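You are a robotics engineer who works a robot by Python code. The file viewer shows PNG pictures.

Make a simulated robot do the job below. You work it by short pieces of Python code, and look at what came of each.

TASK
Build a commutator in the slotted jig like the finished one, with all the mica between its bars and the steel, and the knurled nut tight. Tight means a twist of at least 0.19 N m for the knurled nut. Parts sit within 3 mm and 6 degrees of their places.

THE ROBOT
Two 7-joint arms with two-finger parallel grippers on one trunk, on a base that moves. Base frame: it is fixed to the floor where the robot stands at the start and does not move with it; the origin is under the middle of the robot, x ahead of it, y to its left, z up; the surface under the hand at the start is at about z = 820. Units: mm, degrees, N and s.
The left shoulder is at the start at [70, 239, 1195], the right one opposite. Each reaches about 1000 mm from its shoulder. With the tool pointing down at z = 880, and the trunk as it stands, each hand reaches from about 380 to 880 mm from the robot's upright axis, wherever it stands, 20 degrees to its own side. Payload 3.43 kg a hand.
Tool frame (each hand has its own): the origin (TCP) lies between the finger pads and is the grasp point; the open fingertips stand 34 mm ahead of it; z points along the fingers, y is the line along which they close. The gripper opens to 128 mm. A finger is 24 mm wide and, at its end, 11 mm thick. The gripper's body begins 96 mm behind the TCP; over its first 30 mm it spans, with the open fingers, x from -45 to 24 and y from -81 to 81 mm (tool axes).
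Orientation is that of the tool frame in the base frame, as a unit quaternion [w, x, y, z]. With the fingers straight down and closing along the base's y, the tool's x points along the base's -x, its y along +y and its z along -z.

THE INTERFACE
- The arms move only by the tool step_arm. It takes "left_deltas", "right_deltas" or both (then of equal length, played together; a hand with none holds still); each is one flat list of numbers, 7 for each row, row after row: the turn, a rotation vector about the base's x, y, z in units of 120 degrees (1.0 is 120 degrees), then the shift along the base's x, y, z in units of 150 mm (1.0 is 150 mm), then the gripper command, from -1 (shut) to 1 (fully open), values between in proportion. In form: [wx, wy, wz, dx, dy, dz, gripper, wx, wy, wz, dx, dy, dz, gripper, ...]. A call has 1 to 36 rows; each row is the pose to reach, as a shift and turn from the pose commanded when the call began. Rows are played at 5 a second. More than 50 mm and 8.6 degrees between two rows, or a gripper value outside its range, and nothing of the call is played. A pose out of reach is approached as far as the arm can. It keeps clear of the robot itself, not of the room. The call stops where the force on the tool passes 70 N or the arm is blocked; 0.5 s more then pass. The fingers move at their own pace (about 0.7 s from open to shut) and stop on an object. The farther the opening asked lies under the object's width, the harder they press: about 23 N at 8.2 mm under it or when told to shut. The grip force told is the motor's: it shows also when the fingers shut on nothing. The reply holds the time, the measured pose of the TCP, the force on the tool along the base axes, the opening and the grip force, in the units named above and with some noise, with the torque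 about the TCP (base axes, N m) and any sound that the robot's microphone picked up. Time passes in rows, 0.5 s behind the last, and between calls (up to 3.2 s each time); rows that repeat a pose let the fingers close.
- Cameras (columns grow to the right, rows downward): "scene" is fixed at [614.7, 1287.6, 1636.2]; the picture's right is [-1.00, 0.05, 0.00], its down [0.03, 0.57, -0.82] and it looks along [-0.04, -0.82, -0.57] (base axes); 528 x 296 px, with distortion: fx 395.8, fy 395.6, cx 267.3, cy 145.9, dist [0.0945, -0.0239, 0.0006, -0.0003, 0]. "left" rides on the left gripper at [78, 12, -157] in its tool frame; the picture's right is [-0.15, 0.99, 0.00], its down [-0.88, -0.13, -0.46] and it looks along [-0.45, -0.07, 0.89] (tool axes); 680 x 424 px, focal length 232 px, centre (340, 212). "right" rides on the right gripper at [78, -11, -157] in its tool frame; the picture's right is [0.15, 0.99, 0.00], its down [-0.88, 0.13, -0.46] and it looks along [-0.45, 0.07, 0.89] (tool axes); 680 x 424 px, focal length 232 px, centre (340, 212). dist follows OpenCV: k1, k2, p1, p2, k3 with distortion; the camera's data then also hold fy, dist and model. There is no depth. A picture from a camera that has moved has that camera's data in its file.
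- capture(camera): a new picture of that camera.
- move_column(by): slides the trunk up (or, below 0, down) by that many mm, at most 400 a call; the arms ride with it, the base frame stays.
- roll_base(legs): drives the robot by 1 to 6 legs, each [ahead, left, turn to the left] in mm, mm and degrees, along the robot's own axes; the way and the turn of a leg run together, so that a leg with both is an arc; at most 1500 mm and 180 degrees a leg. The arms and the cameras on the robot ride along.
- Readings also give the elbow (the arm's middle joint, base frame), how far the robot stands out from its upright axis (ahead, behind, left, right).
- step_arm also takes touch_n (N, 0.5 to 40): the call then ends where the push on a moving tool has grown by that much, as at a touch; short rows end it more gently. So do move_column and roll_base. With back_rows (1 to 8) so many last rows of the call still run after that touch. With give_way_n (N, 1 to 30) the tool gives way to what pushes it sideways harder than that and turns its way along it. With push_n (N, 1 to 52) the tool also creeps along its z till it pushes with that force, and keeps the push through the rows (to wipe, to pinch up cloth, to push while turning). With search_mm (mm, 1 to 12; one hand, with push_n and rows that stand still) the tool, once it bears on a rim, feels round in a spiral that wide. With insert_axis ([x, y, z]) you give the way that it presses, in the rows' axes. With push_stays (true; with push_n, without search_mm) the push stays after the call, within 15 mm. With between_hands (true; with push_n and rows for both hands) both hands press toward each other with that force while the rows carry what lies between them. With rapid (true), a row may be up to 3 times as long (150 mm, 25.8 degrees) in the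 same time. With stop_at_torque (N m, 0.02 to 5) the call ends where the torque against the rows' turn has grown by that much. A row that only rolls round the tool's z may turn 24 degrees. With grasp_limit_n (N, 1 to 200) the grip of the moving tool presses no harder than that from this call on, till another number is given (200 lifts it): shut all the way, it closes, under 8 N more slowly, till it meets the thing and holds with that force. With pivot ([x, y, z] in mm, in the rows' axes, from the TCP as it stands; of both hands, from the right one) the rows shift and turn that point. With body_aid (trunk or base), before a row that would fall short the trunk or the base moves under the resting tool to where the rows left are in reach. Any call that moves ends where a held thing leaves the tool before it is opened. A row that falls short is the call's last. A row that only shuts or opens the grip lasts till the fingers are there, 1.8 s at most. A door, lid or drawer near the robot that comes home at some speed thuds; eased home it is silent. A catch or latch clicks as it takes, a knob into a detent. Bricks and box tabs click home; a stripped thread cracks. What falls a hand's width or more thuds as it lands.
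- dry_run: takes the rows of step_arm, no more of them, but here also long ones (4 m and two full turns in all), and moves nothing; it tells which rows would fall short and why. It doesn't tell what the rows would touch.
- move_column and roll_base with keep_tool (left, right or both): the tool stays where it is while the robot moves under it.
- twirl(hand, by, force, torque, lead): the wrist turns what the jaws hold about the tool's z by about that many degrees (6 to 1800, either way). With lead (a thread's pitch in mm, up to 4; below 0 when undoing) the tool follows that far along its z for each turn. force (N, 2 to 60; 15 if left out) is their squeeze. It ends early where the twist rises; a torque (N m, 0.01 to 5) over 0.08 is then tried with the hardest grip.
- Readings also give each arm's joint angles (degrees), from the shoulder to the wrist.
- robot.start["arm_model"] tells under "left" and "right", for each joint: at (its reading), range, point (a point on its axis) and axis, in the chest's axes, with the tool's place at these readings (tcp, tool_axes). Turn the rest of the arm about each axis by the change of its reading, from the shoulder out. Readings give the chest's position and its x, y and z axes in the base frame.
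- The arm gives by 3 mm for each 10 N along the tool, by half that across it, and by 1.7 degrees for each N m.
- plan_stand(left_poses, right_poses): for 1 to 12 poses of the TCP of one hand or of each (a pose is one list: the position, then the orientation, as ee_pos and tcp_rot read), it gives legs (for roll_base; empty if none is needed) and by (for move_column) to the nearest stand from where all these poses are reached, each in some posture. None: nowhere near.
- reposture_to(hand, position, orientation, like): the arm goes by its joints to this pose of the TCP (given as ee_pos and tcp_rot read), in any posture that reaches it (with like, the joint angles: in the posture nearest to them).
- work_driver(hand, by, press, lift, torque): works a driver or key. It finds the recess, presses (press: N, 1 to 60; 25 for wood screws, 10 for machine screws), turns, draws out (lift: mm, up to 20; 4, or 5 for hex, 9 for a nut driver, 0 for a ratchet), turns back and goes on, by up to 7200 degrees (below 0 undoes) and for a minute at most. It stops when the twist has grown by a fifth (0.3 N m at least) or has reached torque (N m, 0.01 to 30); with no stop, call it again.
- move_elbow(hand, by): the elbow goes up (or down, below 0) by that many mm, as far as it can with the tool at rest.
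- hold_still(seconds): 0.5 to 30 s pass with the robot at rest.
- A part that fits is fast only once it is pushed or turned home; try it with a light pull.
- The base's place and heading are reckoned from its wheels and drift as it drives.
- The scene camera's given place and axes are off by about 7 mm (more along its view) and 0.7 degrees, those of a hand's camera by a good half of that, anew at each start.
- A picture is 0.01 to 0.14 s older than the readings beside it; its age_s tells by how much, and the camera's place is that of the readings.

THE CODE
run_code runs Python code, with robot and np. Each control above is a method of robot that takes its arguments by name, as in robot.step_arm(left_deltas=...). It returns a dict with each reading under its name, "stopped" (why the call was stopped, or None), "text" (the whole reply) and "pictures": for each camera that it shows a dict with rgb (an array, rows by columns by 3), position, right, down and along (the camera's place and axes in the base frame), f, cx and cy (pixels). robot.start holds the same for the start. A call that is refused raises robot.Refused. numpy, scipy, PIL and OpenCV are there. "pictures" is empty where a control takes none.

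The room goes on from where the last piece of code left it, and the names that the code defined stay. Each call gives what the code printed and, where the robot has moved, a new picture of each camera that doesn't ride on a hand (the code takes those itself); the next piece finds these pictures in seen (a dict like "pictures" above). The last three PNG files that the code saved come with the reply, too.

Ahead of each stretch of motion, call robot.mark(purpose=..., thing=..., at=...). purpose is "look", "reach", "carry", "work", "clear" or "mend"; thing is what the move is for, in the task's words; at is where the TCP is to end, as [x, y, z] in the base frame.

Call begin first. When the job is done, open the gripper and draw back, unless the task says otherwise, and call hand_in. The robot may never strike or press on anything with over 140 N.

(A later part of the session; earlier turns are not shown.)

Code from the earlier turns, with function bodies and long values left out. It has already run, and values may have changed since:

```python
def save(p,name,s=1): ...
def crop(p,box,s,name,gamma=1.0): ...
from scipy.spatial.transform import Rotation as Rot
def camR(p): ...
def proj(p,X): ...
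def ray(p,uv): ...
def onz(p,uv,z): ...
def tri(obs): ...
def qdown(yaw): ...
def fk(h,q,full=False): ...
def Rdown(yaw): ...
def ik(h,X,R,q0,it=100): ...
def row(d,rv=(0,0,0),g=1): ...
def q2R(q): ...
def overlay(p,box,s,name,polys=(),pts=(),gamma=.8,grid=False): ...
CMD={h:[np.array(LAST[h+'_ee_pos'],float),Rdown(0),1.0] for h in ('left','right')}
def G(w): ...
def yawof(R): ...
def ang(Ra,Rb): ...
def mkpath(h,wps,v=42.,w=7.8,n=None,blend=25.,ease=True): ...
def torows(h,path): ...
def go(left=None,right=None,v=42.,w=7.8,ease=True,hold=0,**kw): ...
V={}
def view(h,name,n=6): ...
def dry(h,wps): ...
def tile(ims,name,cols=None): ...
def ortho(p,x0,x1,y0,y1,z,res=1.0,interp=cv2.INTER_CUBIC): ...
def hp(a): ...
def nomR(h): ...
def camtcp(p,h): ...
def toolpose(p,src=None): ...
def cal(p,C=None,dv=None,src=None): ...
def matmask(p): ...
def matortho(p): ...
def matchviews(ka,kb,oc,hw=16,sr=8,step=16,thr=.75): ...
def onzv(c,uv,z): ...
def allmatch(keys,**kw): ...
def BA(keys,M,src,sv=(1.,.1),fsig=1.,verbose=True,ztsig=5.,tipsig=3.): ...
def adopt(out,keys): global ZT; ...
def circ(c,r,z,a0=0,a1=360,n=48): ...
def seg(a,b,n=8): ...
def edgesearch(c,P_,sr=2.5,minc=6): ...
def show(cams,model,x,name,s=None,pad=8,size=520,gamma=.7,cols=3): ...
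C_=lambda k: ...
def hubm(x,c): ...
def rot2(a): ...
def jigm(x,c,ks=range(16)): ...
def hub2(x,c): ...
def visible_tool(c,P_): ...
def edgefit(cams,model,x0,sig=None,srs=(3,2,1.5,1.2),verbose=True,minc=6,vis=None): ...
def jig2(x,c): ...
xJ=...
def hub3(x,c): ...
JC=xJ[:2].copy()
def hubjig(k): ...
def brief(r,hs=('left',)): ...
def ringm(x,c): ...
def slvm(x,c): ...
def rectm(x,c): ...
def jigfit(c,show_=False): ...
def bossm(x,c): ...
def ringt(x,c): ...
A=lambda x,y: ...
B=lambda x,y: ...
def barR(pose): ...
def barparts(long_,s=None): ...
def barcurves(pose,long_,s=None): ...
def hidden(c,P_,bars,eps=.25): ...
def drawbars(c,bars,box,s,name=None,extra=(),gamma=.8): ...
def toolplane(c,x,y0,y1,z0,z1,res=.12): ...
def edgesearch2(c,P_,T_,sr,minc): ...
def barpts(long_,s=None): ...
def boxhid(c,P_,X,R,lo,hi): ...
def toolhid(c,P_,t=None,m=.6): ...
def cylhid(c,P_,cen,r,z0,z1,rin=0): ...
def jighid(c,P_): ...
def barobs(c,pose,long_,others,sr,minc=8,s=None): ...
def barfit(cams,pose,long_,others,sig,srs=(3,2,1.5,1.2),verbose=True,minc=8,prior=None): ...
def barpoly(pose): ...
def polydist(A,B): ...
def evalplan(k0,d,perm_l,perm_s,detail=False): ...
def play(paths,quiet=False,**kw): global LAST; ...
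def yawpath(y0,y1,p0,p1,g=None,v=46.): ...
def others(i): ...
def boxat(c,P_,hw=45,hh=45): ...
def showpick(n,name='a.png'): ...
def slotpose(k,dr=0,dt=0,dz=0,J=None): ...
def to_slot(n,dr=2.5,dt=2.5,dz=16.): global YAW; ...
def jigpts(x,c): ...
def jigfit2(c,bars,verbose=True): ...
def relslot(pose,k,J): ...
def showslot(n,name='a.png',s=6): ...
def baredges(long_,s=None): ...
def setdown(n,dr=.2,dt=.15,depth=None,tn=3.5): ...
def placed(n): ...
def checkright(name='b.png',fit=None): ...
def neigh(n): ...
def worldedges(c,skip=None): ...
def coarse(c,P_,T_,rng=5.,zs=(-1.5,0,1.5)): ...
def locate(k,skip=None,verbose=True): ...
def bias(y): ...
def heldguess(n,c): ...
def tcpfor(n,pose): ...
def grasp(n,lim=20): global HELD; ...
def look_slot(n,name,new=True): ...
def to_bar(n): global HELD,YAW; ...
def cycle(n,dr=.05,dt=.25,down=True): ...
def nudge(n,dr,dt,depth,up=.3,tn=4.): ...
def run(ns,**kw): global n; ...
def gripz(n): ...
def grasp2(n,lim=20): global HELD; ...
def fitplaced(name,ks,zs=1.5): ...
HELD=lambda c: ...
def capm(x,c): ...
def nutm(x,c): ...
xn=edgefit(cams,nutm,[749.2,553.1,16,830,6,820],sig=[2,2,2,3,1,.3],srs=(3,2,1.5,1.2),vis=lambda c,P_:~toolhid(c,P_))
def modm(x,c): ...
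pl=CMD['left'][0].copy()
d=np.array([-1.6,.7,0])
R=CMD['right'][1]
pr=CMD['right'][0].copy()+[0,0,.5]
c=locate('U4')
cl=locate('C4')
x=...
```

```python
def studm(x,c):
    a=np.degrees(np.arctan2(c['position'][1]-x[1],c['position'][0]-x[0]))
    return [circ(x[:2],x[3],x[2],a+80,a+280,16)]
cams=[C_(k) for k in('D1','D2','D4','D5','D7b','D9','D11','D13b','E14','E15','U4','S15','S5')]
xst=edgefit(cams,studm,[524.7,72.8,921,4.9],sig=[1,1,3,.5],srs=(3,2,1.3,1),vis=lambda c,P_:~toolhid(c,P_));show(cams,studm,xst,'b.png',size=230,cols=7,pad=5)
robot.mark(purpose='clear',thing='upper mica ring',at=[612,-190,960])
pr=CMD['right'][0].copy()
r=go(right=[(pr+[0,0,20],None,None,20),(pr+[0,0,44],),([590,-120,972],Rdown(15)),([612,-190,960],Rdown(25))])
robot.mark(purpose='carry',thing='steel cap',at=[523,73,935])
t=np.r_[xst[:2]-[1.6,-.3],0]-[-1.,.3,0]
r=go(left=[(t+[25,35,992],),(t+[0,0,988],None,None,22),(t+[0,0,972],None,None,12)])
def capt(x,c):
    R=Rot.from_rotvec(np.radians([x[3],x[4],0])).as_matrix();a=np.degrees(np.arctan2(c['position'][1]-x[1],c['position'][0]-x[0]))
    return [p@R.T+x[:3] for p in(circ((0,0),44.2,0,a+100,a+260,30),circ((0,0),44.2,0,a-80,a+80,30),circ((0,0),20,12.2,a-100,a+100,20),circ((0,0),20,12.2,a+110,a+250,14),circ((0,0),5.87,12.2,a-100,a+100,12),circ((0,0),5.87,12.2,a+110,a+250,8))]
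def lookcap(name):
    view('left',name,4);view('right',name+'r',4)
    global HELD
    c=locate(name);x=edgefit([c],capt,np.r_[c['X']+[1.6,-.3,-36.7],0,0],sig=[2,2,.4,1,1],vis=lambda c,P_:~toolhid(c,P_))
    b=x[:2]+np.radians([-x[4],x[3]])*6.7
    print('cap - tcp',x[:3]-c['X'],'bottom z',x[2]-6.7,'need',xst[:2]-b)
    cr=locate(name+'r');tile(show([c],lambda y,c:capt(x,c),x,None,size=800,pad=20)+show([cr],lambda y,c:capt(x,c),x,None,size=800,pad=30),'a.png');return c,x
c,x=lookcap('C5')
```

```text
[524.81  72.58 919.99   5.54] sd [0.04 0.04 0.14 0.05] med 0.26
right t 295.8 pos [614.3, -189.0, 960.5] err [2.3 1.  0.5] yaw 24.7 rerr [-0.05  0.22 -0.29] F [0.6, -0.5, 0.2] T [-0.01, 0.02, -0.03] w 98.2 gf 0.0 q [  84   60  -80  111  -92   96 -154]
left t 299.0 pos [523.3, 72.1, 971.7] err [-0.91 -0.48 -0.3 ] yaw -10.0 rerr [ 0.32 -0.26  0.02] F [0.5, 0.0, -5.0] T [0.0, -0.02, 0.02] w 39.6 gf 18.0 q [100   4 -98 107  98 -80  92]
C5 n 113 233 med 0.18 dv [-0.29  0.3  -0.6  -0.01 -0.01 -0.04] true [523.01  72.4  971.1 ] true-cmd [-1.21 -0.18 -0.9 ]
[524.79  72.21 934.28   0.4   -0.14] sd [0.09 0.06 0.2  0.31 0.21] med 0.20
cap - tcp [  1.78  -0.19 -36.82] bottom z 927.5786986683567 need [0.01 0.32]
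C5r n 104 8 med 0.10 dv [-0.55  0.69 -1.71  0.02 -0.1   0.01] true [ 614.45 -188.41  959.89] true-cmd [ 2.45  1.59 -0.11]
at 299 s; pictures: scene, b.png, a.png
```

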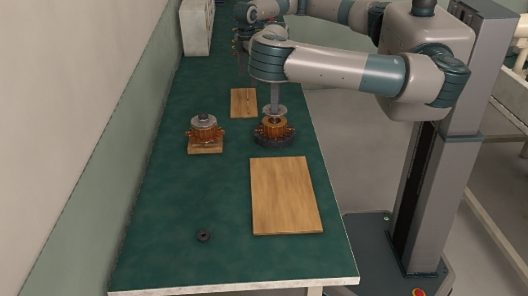

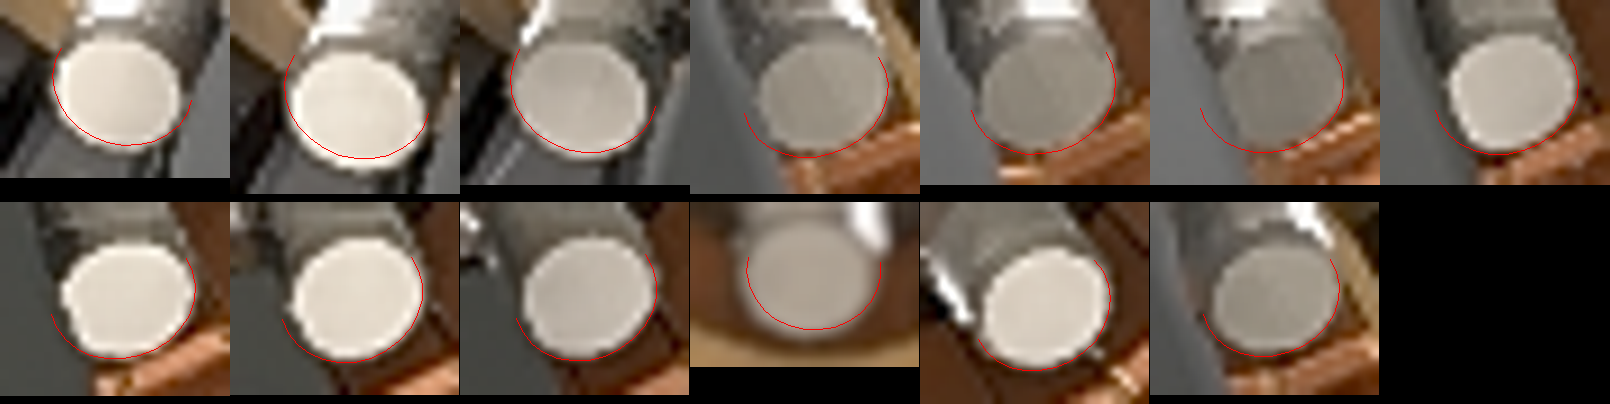

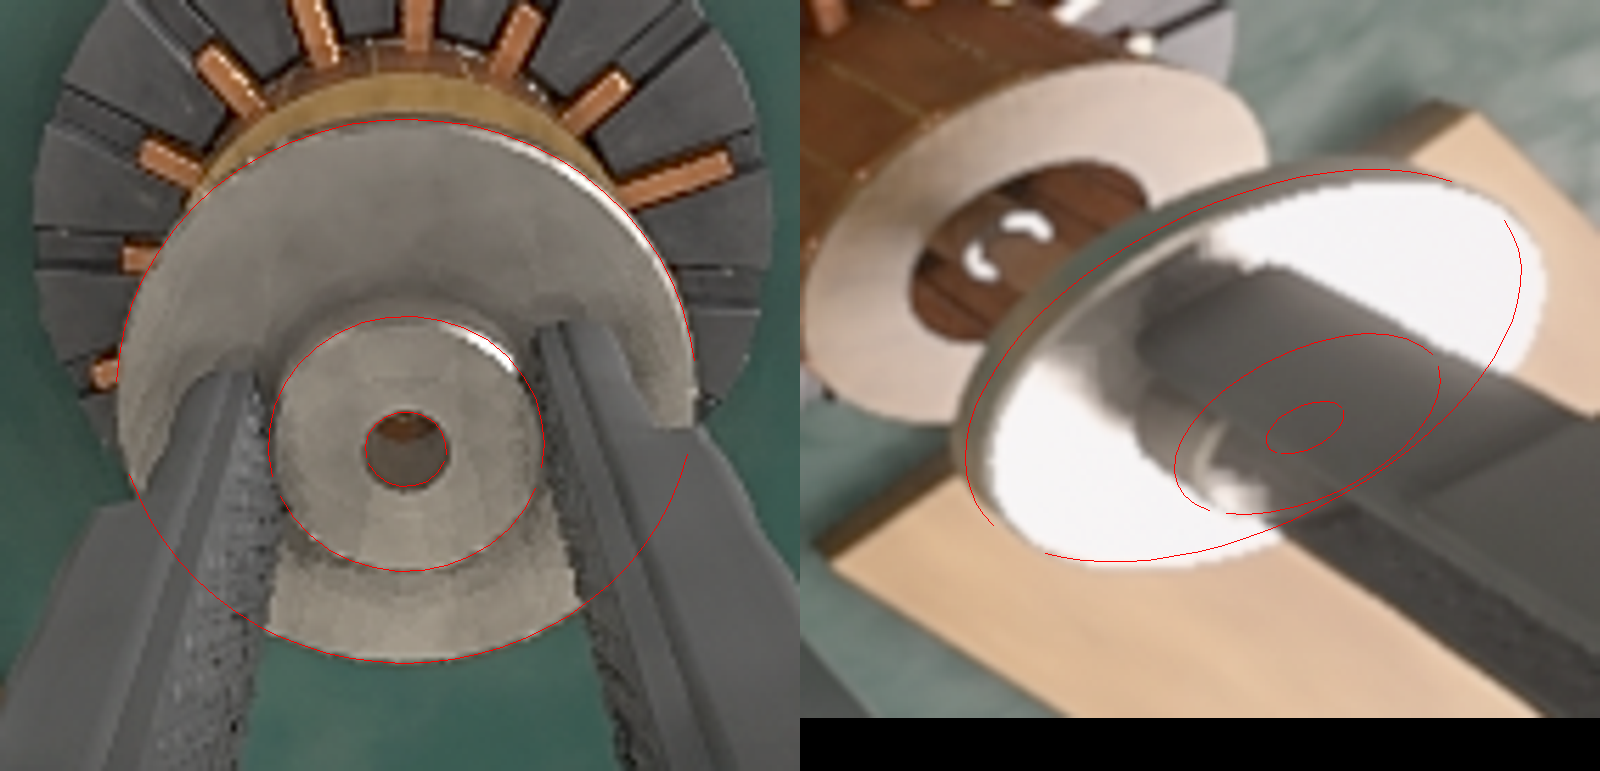

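```python
p=CMD['left'][0].copy()+[.1,.45,0];R=Rot.from_rotvec(np.radians([-.3,.2,0])).as_matrix()@CMD['left'][1]
zs=[1.5,4,6,8,10.5]+list(np.arange(14.5,39,4.5))+[40]
r=play({'left':[(p-[0,0,z],R,-1.) for z in zs]},touch_n=6)
c,x=lookcap('C6')
```

```text
left t 302.3 pos [524.1, 72.7, 935.2] err [-0.21 -0.33  3.2 ] yaw -10.0 rerr [ 0.29 -0.31  0.02] F [0.7, -0.4, -3.6] T [0.03, -0.04, 0.0] w 39.6 gf 18.7 q [  97    4 -101  107   94  -78   93]
  > stopped in row 12 (left hand): the force on the tool changed by as much as was asked; the commanded pose now lies on the row's line, as far along as the tool got
C6 n 88 216 med 0.19 dv [-0.31  0.27 -1.63  0.03 -0.01 -0.09] true [523.79  72.97 933.57] true-cmd [-0.52 -0.06 -1.66]
[525.48  72.55 896.94   0.33  -0.05] sd [0.08 0.06 0.21 0.33 0.22] med 0.18
cap - tcp [  1.69  -0.42 -36.63] bottom z 890.237217124267 need [-0.67 -0.01]
C6r n 107 8 med 0.17 dv [-0.44  0.87 -1.62  0.01 -0.08 -0.  ] true [ 614.46 -188.13  959.88] true-cmd [ 2.46  1.87 -0.12]
at 302 s; pictures: scene, a.png
```

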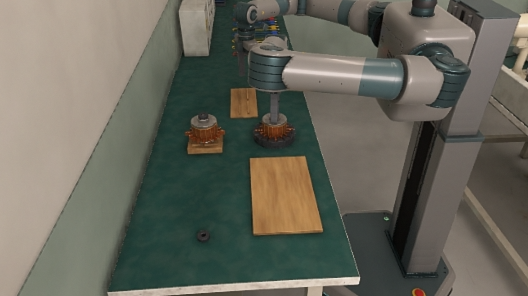

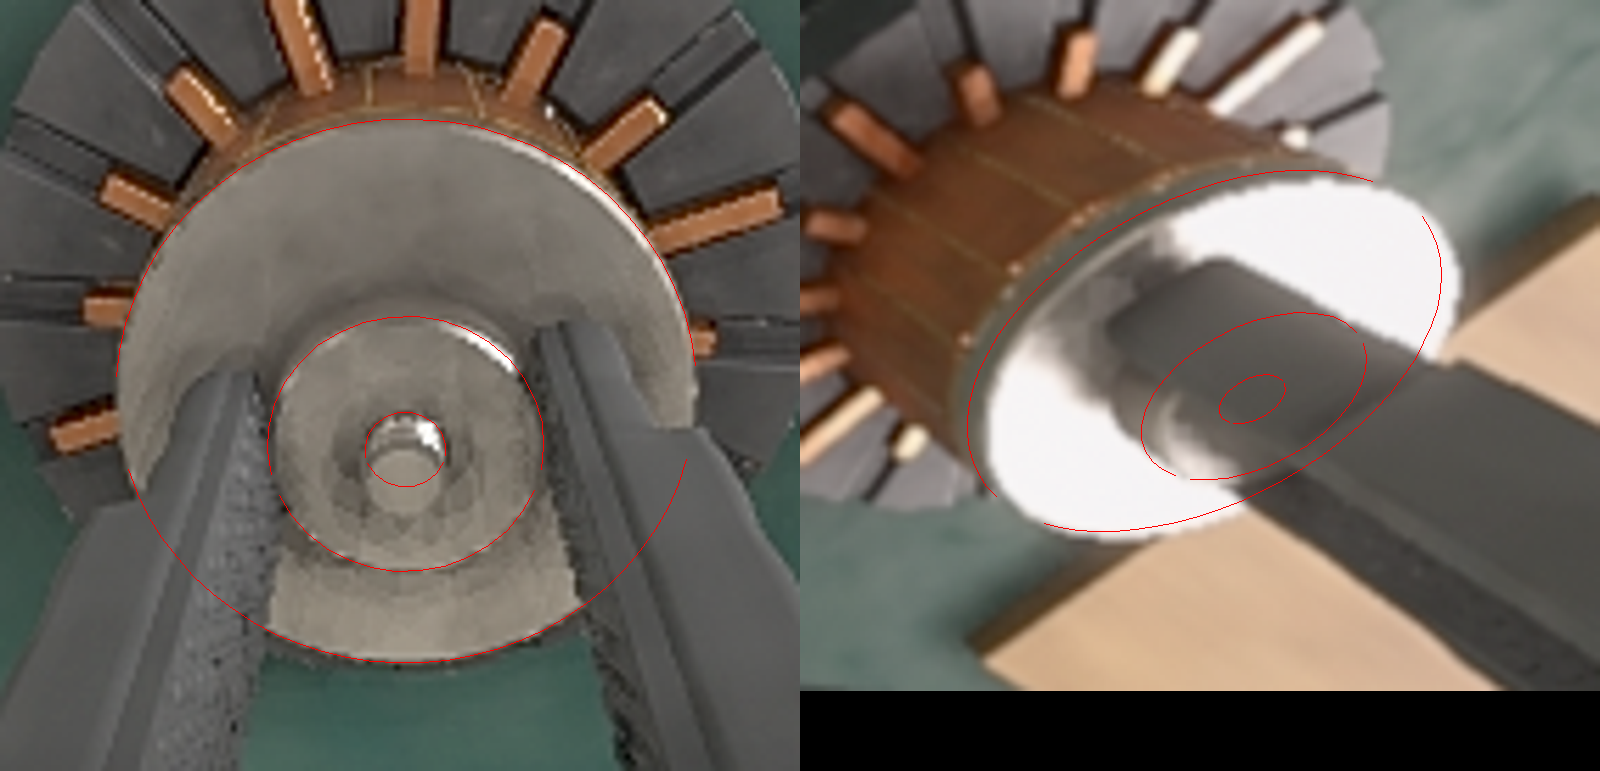

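```python
p=CMD['left'][0].copy()
robot.mark(purpose='clear',thing='steel cap',at=[float(p[0]),float(p[1]),968.])
r=go(left=[(p,None,G(52))],hold=1,quiet=True)
robot.mark(purpose='reach',thing='knurled nut',at=[748.9,551.4,857])
top=np.r_[p[:2],966];tgt=np.array([748.9+1,551.4-.8,884.]);end=tgt+[-5,-10,24];dirn=(end-top)/np.linalg.norm(end-top)
r=go(left=[(top,None,None,20),(top+dirn*14+[0,0,8],None,None,30),(end,Rdown(0),G(48)),(tgt,None,None,20)]);YAW=0
view('left','N0',4);view('right','N0r',4)
c=locate('N0');x=edgefit([c],nutm,xn,sig=[2,2,.3,.3,.3,.3],vis=lambda c,P_:~toolhid(c,P_));print('nut - tcp',x[:2]-c['X'][:2],x[3]-c['X'][2])
tile(show([c],nutm,x,None,size=700,pad=30)+[crop(V['N0r'],(480,160,660,310),4.7,None,.7)],'a.png')
```

```text
left t 307.8 pos [747.8, 553.2, 882.0] err [-2.1  2.6 -2. ] yaw 0.1 rerr [ 0.46 -0.23  0.11] F [0.2, -0.2, -0.4] T [0.01, 0.01, -0.01] w 47.9 gf 0.0 q [  92   46 -105   79   93  -77   32]
N0 n 77 0 med 0.00 dv [-0.15 -0.88  1.38 -0.03  0.06 -0.08] true [747.65 552.32 883.38] true-cmd [-2.25  1.72 -0.62]
[749.06 551.93  16.4  831.66   6.32 820.7 ] sd [0.11 0.09 0.09 0.29 0.1  0.29] med 0.14
nut - tcp [ 1.41 -0.39] -51.728946579581475
at 308 s; pictures: scene, a.png
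```

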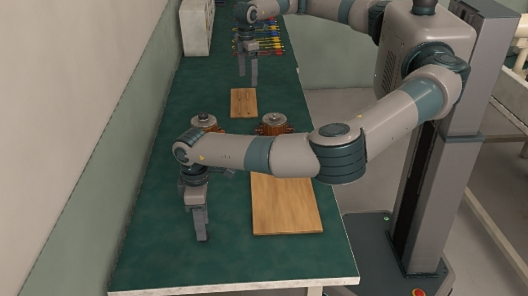

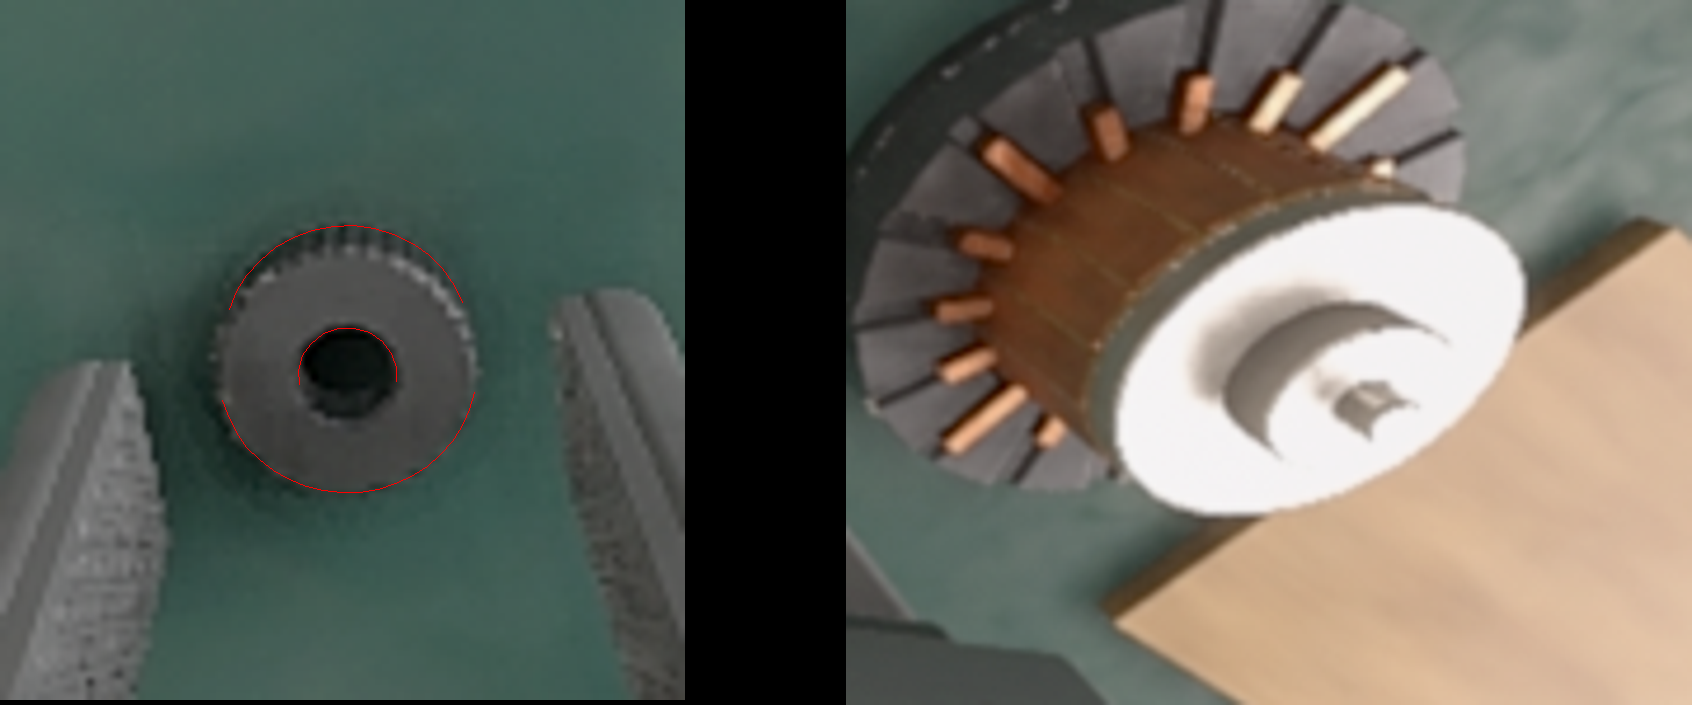

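```python
p=CMD['left'][0]+[1.0,-.4,-26.2]
r=go(left=[(p,None,G(44))],v=14)
view('left','N1',4);c=locate('N1');x=edgefit([c],nutm,xn,sig=[2,2,.3,.3,.3,.3],vis=lambda c,P_:~toolhid(c,P_));e=np.r_[x[:2]-c['X'][:2]-[.4,0],x[3]-c['X'][2]+25.6];print('left to go',e)
p=p+e*(np.abs(e)>.5);R=CMD['left'][1]
r=play({'left':([(p,R,G(44))] if np.abs(e).max()>.5 else [])+[(p,R,-1.)]*2},grasp_limit_n=200)
view('left','N2',4);c=locate('N2');x=edgefit([c],nutm,xn,sig=[2,2,.3,.3,.3,.3],vis=lambda c,P_:~toolhid(c,P_));NUT=np.r_[x[:2]-c['X'][:2],x[3]-c['X'][2]];print('nut - tcp',NUT)
show([c],nutm,x,'a.png',size=700,pad=30)
```

```text
left t 309.2 pos [750.0, 550.5, 855.6] err [-0.9  0.3 -2.2] yaw 0.1 rerr [ 0.46 -0.11  0.11] F [0.1, -0.5, -0.1] T [-0.02, 0.01, -0.02] w 44.1 gf 0.1 q [  89   46 -105   78   92  -75   32]
N1 n 61 0 med 0.00 dv [-0.23 -0.32  1.94 -0.1   0.01 -0.08] true [749.77 550.18 857.54] true-cmd [-1.13 -0.02 -0.26]
[749.16 551.72  16.43 831.74   6.5  820.63] sd [0.12 0.08 0.09 0.29 0.1  0.29] med 0.21
left to go [-1.01  1.55 -0.19]
left t 310.1 pos [748.9, 551.5, 857.2] err [-0.99 -0.25 -0.6 ] yaw 0.1 rerr [ 0.57 -0.11  0.11] F [0.2, -0.9, -1.2] T [-0.04, 0.03, 0.03] w 32.9 gf 23.1 q [  89   46 -105   78   92  -75   32]
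N2 n 66 0 med 0.00 dv [-0.3  -0.13 -0.14 -0.07  0.01 -0.14] true [748.6  551.37 857.06] true-cmd [-1.29 -0.38 -0.74]
[749.94 551.72  15.71 831.45   6.43 820.84] sd [0.14 0.08 0.09 0.29 0.14 0.3 ] med 0.27
nut - tcp [  1.34   0.35 -25.6 ]
at 310 s; pictures: scene, a.png
```

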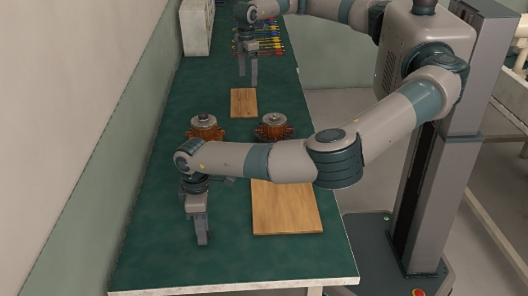

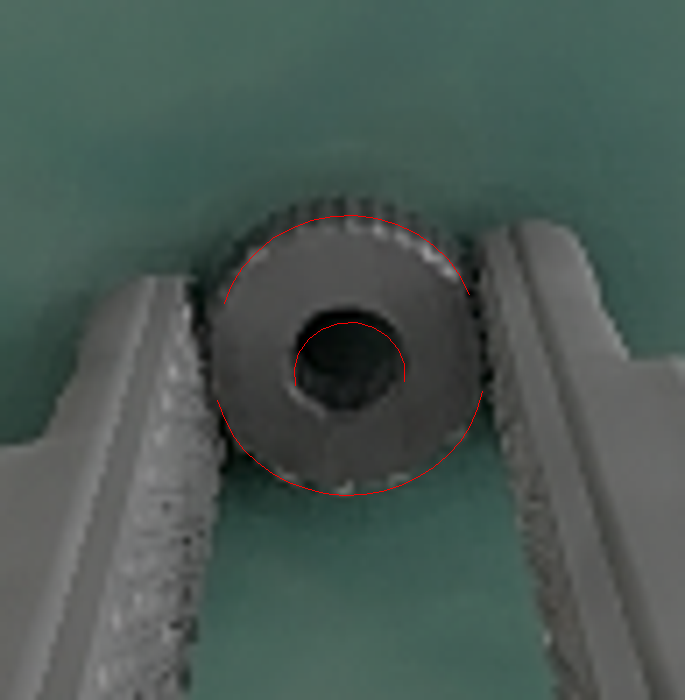

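```python
def nutt(x,c):
    a=np.degrees(np.arctan2(c['position'][1]-x[1],c['position'][0]-x[0]))
    return [circ(x[:2],16.4,x[2],a+125,a+235,16),circ(x[:2],16.4,x[2]-11,a-55,a+55,16),circ(x[:2],6.4,x[2],a-120,a+120,20)]
x=edgefit([c],nutt,np.r_[c['X']+[-.2,0,-25.4]],sig=[2,2,.2],srs=(1.5,1.2,1),minc=4,vis=lambda c,P_:~toolhid(c,P_));NUT=x-c['X'];print(NUT);i0=show([c],nutt,x,None,size=560,pad=15)
robot.mark(purpose='carry',thing='knurled nut',at=[524.8,72.6,957])
p=CMD['left'][0].copy();t=np.r_[xst[:2]-(rot2(20)@NUT)[:2]-[-.9,-.1],0]
r=go(left=[(p+[0,0,18],None,None,15),(p+[-15,-30,80],),(t+[16,35,982],Rdown(20)),(t+[0,0,978],None,None,22),(t+[0,0,963.5],None,None,10)]);YAW=20
def looknut(name,z=None):
    view('left',name,4);c=locate(name);g=c['X']+rot2(yawof(c['R']))@NUT
    x=edgefit([c],nutt,g,sig=[.7,.7,.3],srs=(1.5,1.2,1),minc=4,vis=lambda c,P_:~toolhid(c,P_));print('nut top',x,'need',xst[:2]-x[:2],'prior need',xst[:2]-g[:2])
    view('right',name+'r',4);cr=locate(name+'r',verbose=False)
    return c,x,show([c],lambda y,c:nutt(x,c)+studm(xst,c),x,None,size=560,pad=15)+[crop(V[name+'r'],(550,210,680,320),5,None,.7)]
c,x,ims=looknut('N3');tile(i0+ims,'a.png')
```

```text
[748.21 551.84 831.75] sd [0.09 0.07 0.19] med 0.20
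[ -0.39   0.46 -25.31]
left t 315.1 pos [524.7, 73.9, 963.5] err [-1.53  1.53  0.  ] yaw 19.9 rerr [ 0.32  0.17 -0.08] F [0.6, -0.7, -0.7] T [0.01, -0.03, -0.01] w 32.9 gf 23.2 q [ 99   4 -99 107  96 -80 122]
N3 n 66 260 med 0.17 dv [ 0.78 -0.31 -0.88 -0.02 -0.16 -0.05] true [525.48  73.59 962.62] true-cmd [-0.76  1.22 -0.88]
[525.16  73.39 937.18] sd [0.11 0.08 0.26] med 0.14
nut top [525.16  73.39 937.18] need [-0.35 -0.81] prior need [-0.14 -1.32]
at 315 s; pictures: scene, a.png
```

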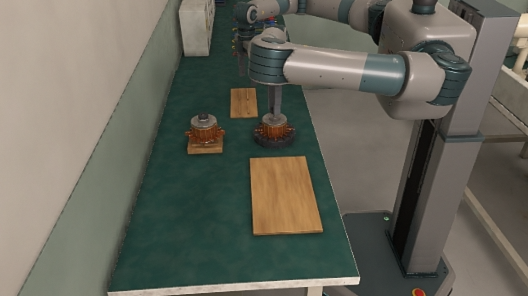

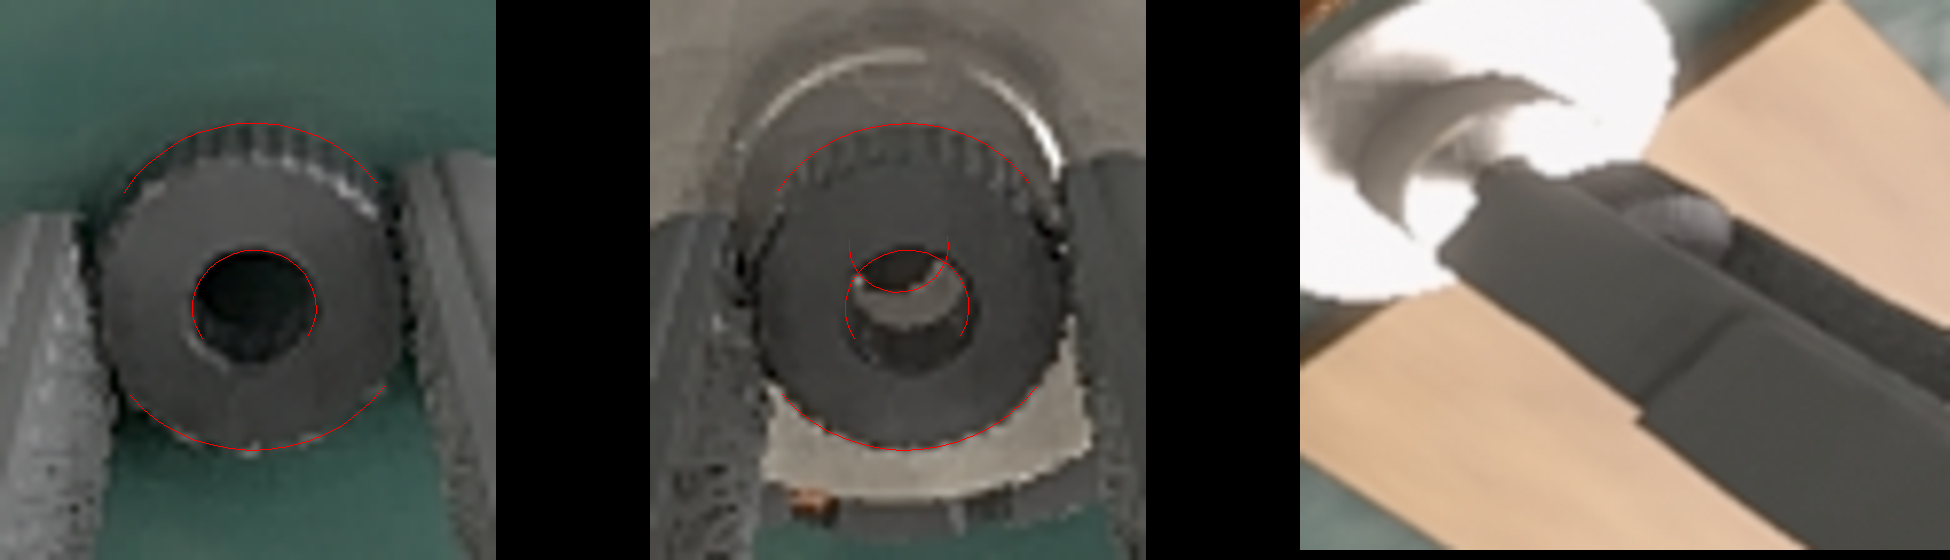

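```python
print(CMD['left'][0], yawof(CMD['left'][1]), CMD['left'][2])
```

```text
[526.23  72.37 963.5 ] 20.000000000000004 -1.0
at 315 s; pictures: none, as the robot has not moved
```

```python
c,x,ims=looknut('n3')
tile(ims,'n3.png',2)
print(c['X'])
```

```text
n3 n 67 260 med 0.18 dv [ 0.76 -0.29 -0.88 -0.02 -0.17 -0.05] true [525.46  73.61 962.62] true-cmd [-0.77  1.24 -0.88]
[525.15  73.38 937.19] sd [0.11 0.08 0.26] med 0.14
nut top [525.15  73.38 937.19] need [-0.34 -0.81] prior need [-0.13 -1.34]
[525.46  73.61 962.62]
at 315 s; pictures: n3.png
```

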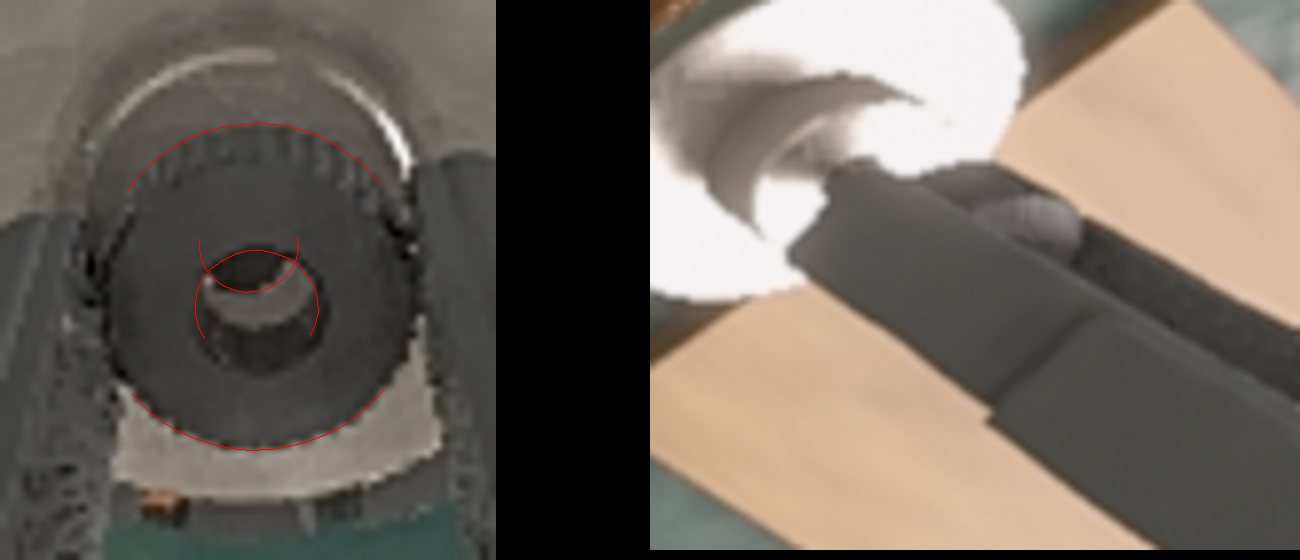

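```python
p0=CMD['left'][0].copy();R=CMD['left'][1].copy()
robot.mark(purpose='carry',thing='knurled nut',at=[525.2,72.7,956.0])
tg=p0+[-0.3,-0.95,0]
path=[(tg+[0,0,-1.0],R,-1.)]+[(tg+[0,0,-1.0-1.2*k],R,-1.) for k in range(1,10)]
r=play({'left':path},touch_n=3)
print(CMD['left'][0])
c,x,ims=looknut('n4')
tile(ims,'n4.png',2)
```

```text
left t 317.2 pos [526.1, 73.2, 956.2] err [0.17 1.78 4.5 ] yaw 20.0 rerr [0.45 0.08 0.04] F [0.3, -0.5, 0.8] T [0.04, 0.01, 0.04] w 32.9 gf 23.3 q [  98    4 -100  106   95  -80  122]
  > stopped in row 8 (left hand): the force on the tool changed by as much as was asked; the commanded pose now lies on the row's line, as far along as the tool got
[525.93  71.42 956.19]
n4 n 65 246 med 0.17 dv [-0.72 -1.02 -0.59 -0.01 -0.08 -0.07] true [525.38  72.18 955.61] true-cmd [-0.55  0.76 -0.59]
[525.26  72.48 930.38] sd [0.12 0.09 0.26] med 0.16
nut top [525.26  72.48 930.38] need [-0.44  0.1 ] prior need [-0.05  0.09]
at 317 s; pictures: scene, n4.png
```

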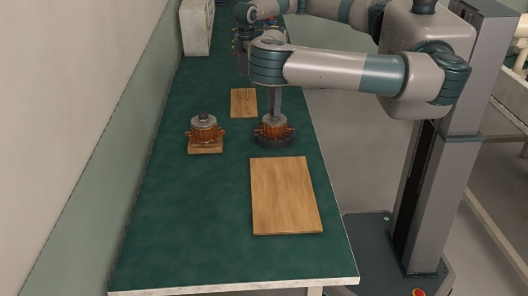

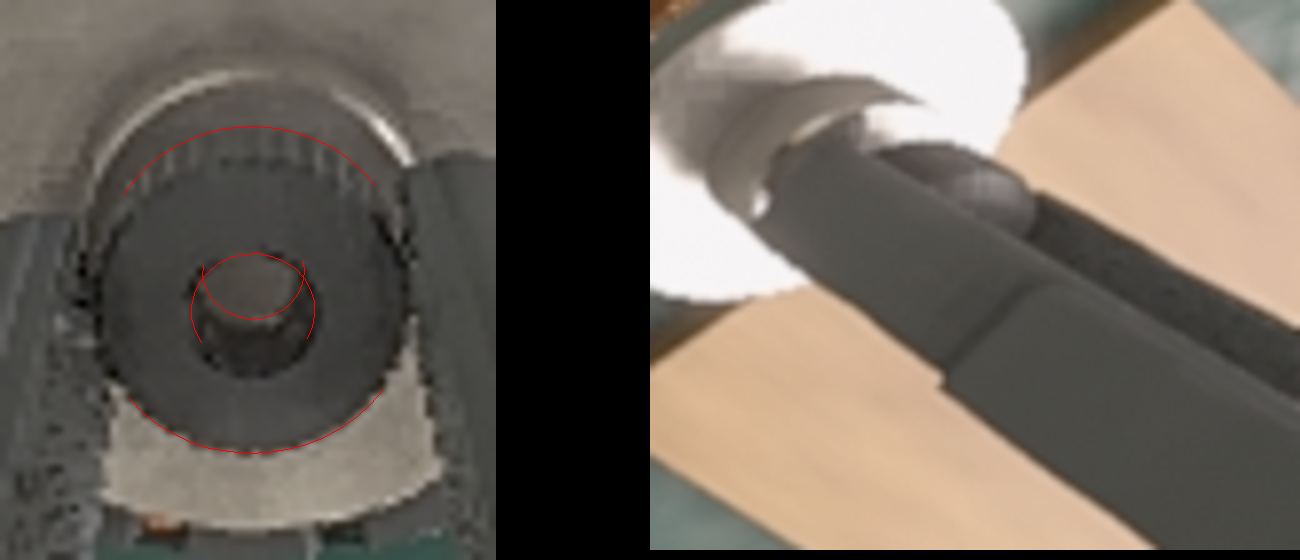

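```python
p0=CMD['left'][0].copy()
robot.mark(purpose='work',thing='knurled nut',at=[525.2,72.5,954.5])
ps=np.linspace(20,-240,14)[1:]
off=np.array([-0.2,0.3,0])   # nut axis from TCP at yaw 20
path=[(p0+off-rot2(a-20)@off,Rdown(a),-1.) for a in ps]
d=robot.dry_run(left_deltas=torows('left',path));print(d['text'][:600])
```

```text
every row is in reach
at 317 s; pictures: scene
```

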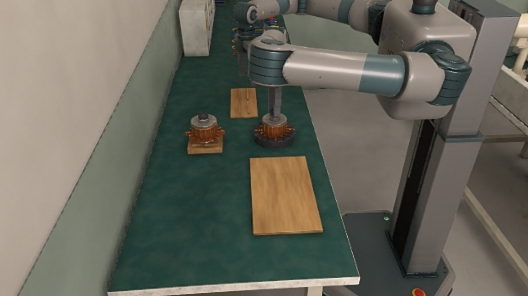

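```python
path=[(p0.copy(),Rdown(a),-1.) for a in ps]
try:
    r=play({'left':path},push_n=3,stop_at_torque=0.15)
except robot.Refused as e:
    print('refused',e)
print(CMD['left'][0],yawof(CMD['left'][1]))
```

```text
left t 320.9 pos [524.4, 72.6, 954.7] err [-1.53  1.18 -1.49] yaw 119.8 rerr [ 0.29  0.5  -0.16] F [-2.6, 2.3, 2.4] T [0.1, 0.09, 0.03] w 32.9 gf 23.1 q [  91    4  -92  106   91  -88 -138]
[524.4  72.6 954.7] 120.00000000000001
at 321 s; pictures: scene
```

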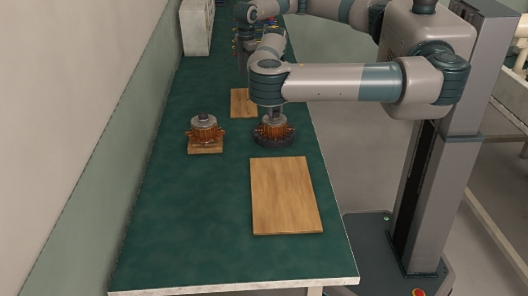

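```python
try:
    c,x,ims=looknut('n5')
    tile(ims,'n5.png',2)
except Exception as e:
    print(e)
save(V['n5']['rgb'],'n5full.png') if False else None
from PIL import Image
Image.fromarray(V['n5']['rgb'].astype(np.uint8)).resize((1360,848),Image.BICUBIC).save('n5full.png')
```

```text
n5 n 93 224 med 0.17 dv [ 0.71 -0.5  -0.35  0.2   0.06  0.23] true [525.11  72.1  954.35] true-cmd [ 0.71 -0.5  -0.35]
[524.88  72.35 929.07] sd [0.09 0.12 0.26] med 0.18
nut top [524.88  72.35 929.07] need [-0.07  0.23] prior need [-0.09  1.04]
at 321 s; pictures: n5.png, n5full.png
```

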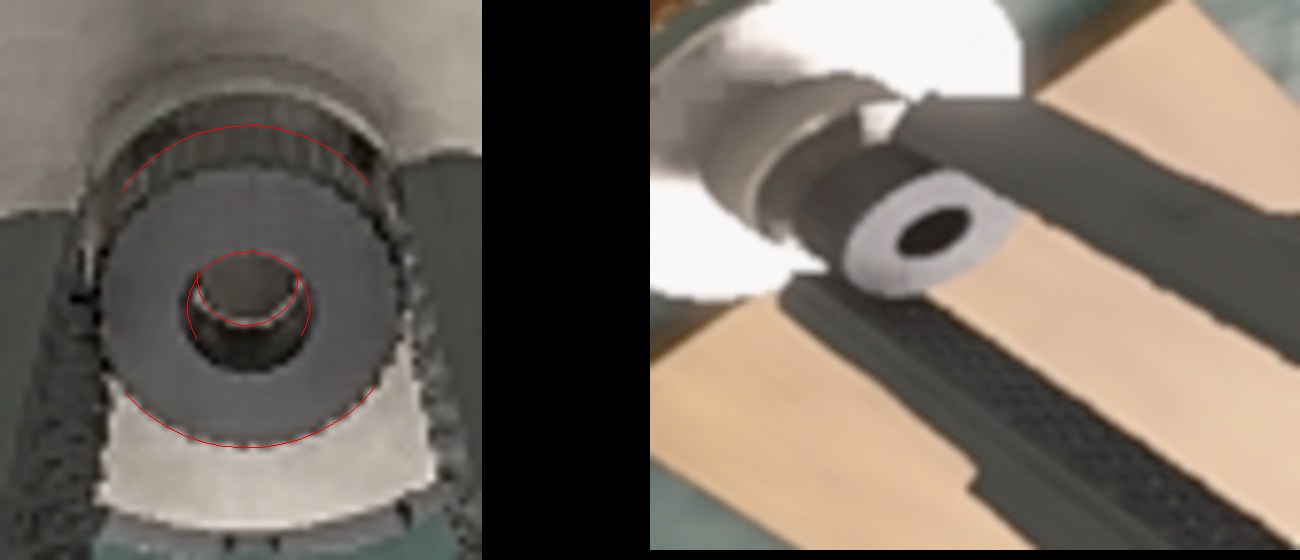

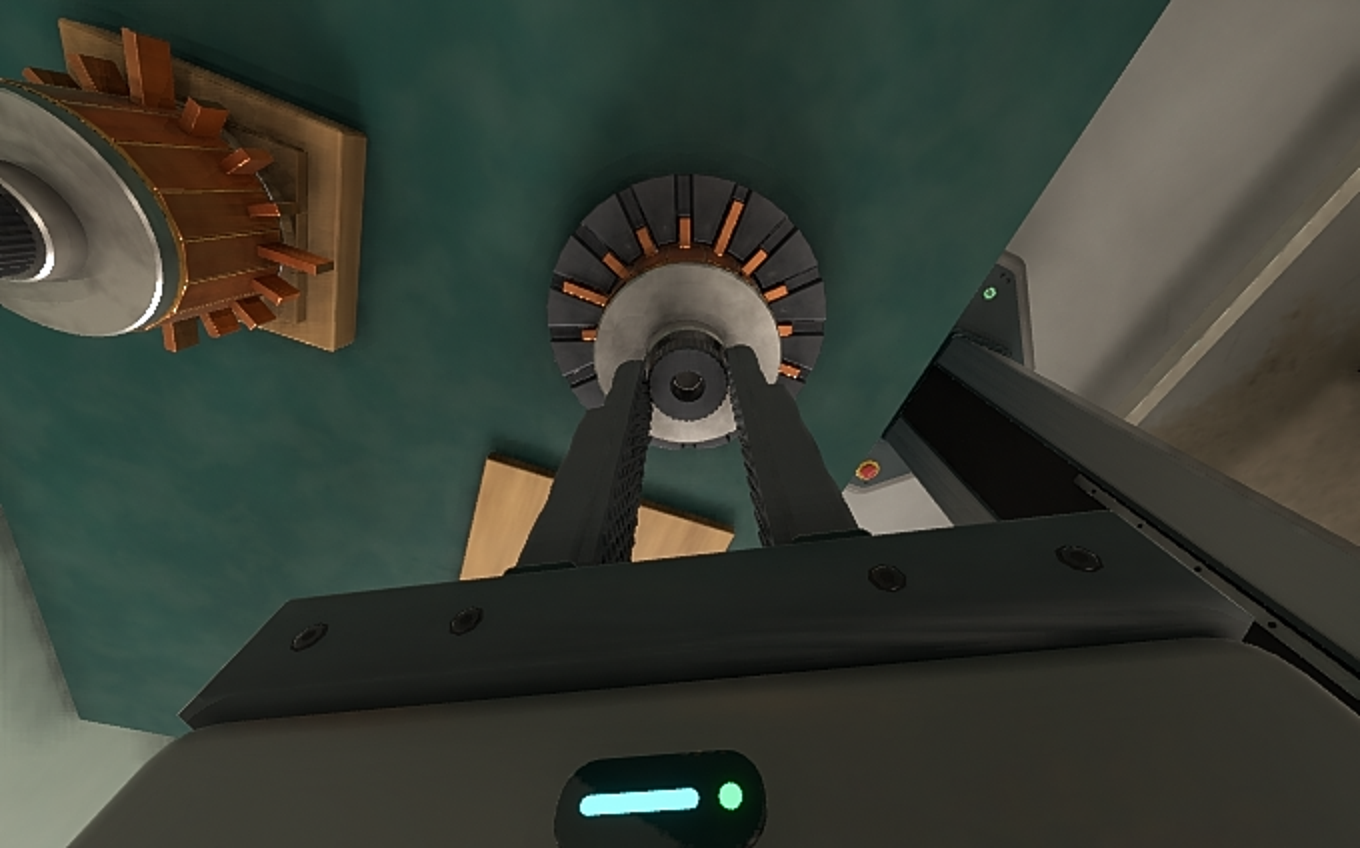

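```python
robot.mark(purpose='work',thing='knurled nut',at=[525.0,72.5,948.0])
r=robot.twirl(hand='left',by=1800,force=15,torque=0.3,lead=1.5)
LAST=r
print(r['text'])
CMD['left']=[np.array(r['left_ee_pos'],float),q2R(r['left_tcp_rot']),G(r['left_width'])]
print(yawof(CMD['left'][1]))
view('left','n6',4);view('right','n6r',4)
tile([crop(V['n6'],(280,130,410,240),5,None,.7),crop(V['n6r'],(520,180,680,320),4,None,.7)],'n6.png',2)
```

```text
time: 388.3
left_ee_pos: [523.4, 72.8, 950.3]
left_tcp_rot: [0.0, 0.82, -0.573, -0.004]
left_force: [0.0, 0.2, -0.3]
left_mean force: [0.12, -0.06, -0.15]
left_torque: [0.0, -0.02, -0.01]
left_width: 51.3
left_finger_force: 0.0
left_joint angles: [82.9, 4.1, -84.0, 106.4, 84.8, -97.4, -148.3]
left_elbow: [553.6, 407.1, 1149.5]
right_ee_pos: [614.7, -189.0, 960.7]
right_tcp_rot: [-0.001, -0.214, 0.977, -0.001]
right_force: [-0.1, -0.4, -0.3]
right_mean force: [0.15, 0.07, 0.03]
right_torque: [0.05, 0.0, 0.0]
right_width: 98.2
right_finger_force: 0.1
right_joint angles: [82.9, 60.0, -80.4, 110.7, -92.3, 94.6, -154.4]
right_elbow: [370.2, -421.0, 1173.6]
trunk travel left (down, up): [-679.0, 261.0]
robot x, y, heading: [61.3, 168.0, -0.1]
stands out: [610.0, 299.0, 309.0, 674.0]
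chest position: [64.7, 168.3, 1199.0]
chest axes: [[1.0, 0.0, -0.0041], [0.0, 1.0, 0.0018], [0.0041, -0.0018, 1.0]]
fingers rolled: 1090.0
strokes: 7
110.11066268931248
at 388 s; pictures: scene, n6.png
```

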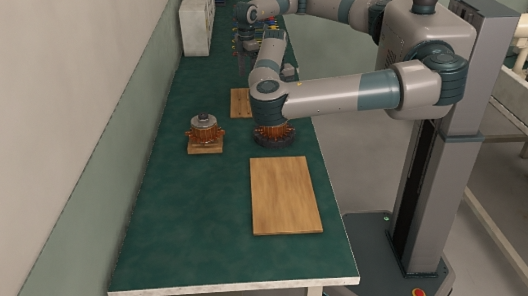

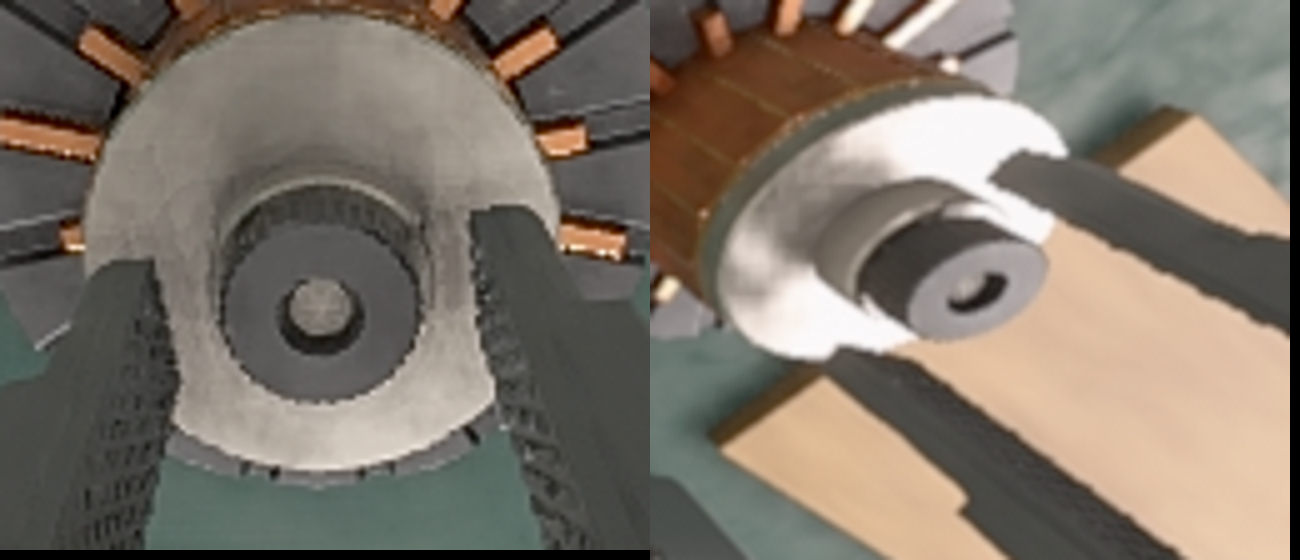

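```python
print(r['stopped'],[k for k in r.keys()])
c=locate('n6');cr=locate('n6r')
x=edgefit([c],nutt,np.array([524.8,72.5,923.5]),sig=[.7,.7,2],srs=(2,1.5,1),minc=4,vis=lambda c,P_:~toolhid(c,P_))
x2=edgefit([c,cr],nutt,np.array([524.8,72.5,923.5]),sig=[.7,.7,2],srs=(2,1.5,1),minc=4)
tile(show([c,cr],lambda y,c:nutt(x,c)+studm(xst,c),x,None,size=600,pad=25),'n6b.png',2)
```

```text
None ['stopped', 'text', 'time', 'left_ee_pos', 'left_tcp_rot', 'left_force', 'left_mean force', 'left_torque', 'left_width', 'left_finger_force', 'left_joint angles', 'left_elbow', 'right_ee_pos', 'right_tcp_rot', 'right_force', 'right_mean force', 'right_torque', 'right_width', 'right_finger_force', 'right_joint angles', 'right_elbow', 'trunk travel left (down, up)', 'robot x, y, heading', 'stands out', 'chest position', 'chest axes', 'fingers rolled', 'strokes', 'pictures']
n6 n 78 201 med 0.18 dv [ 1.87 -1.02 -0.96  0.1  -0.12 -0.  ] true [525.27  71.78 949.34] true-cmd [ 1.87 -1.02 -0.96]
n6r n 103 8 med 0.12 dv [-0.45  0.77 -0.68 -0.01 -0.15  0.11] true [ 614.25 -188.23  960.02] true-cmd [2.25 1.77 0.02]
[525.28  72.24 924.09] sd [0.09 0.22 0.53] med 0.15
[525.19  72.01 924.57] sd [0.07 0.09 0.1 ] med 0.18
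at 388 s; pictures: n6b.png
```

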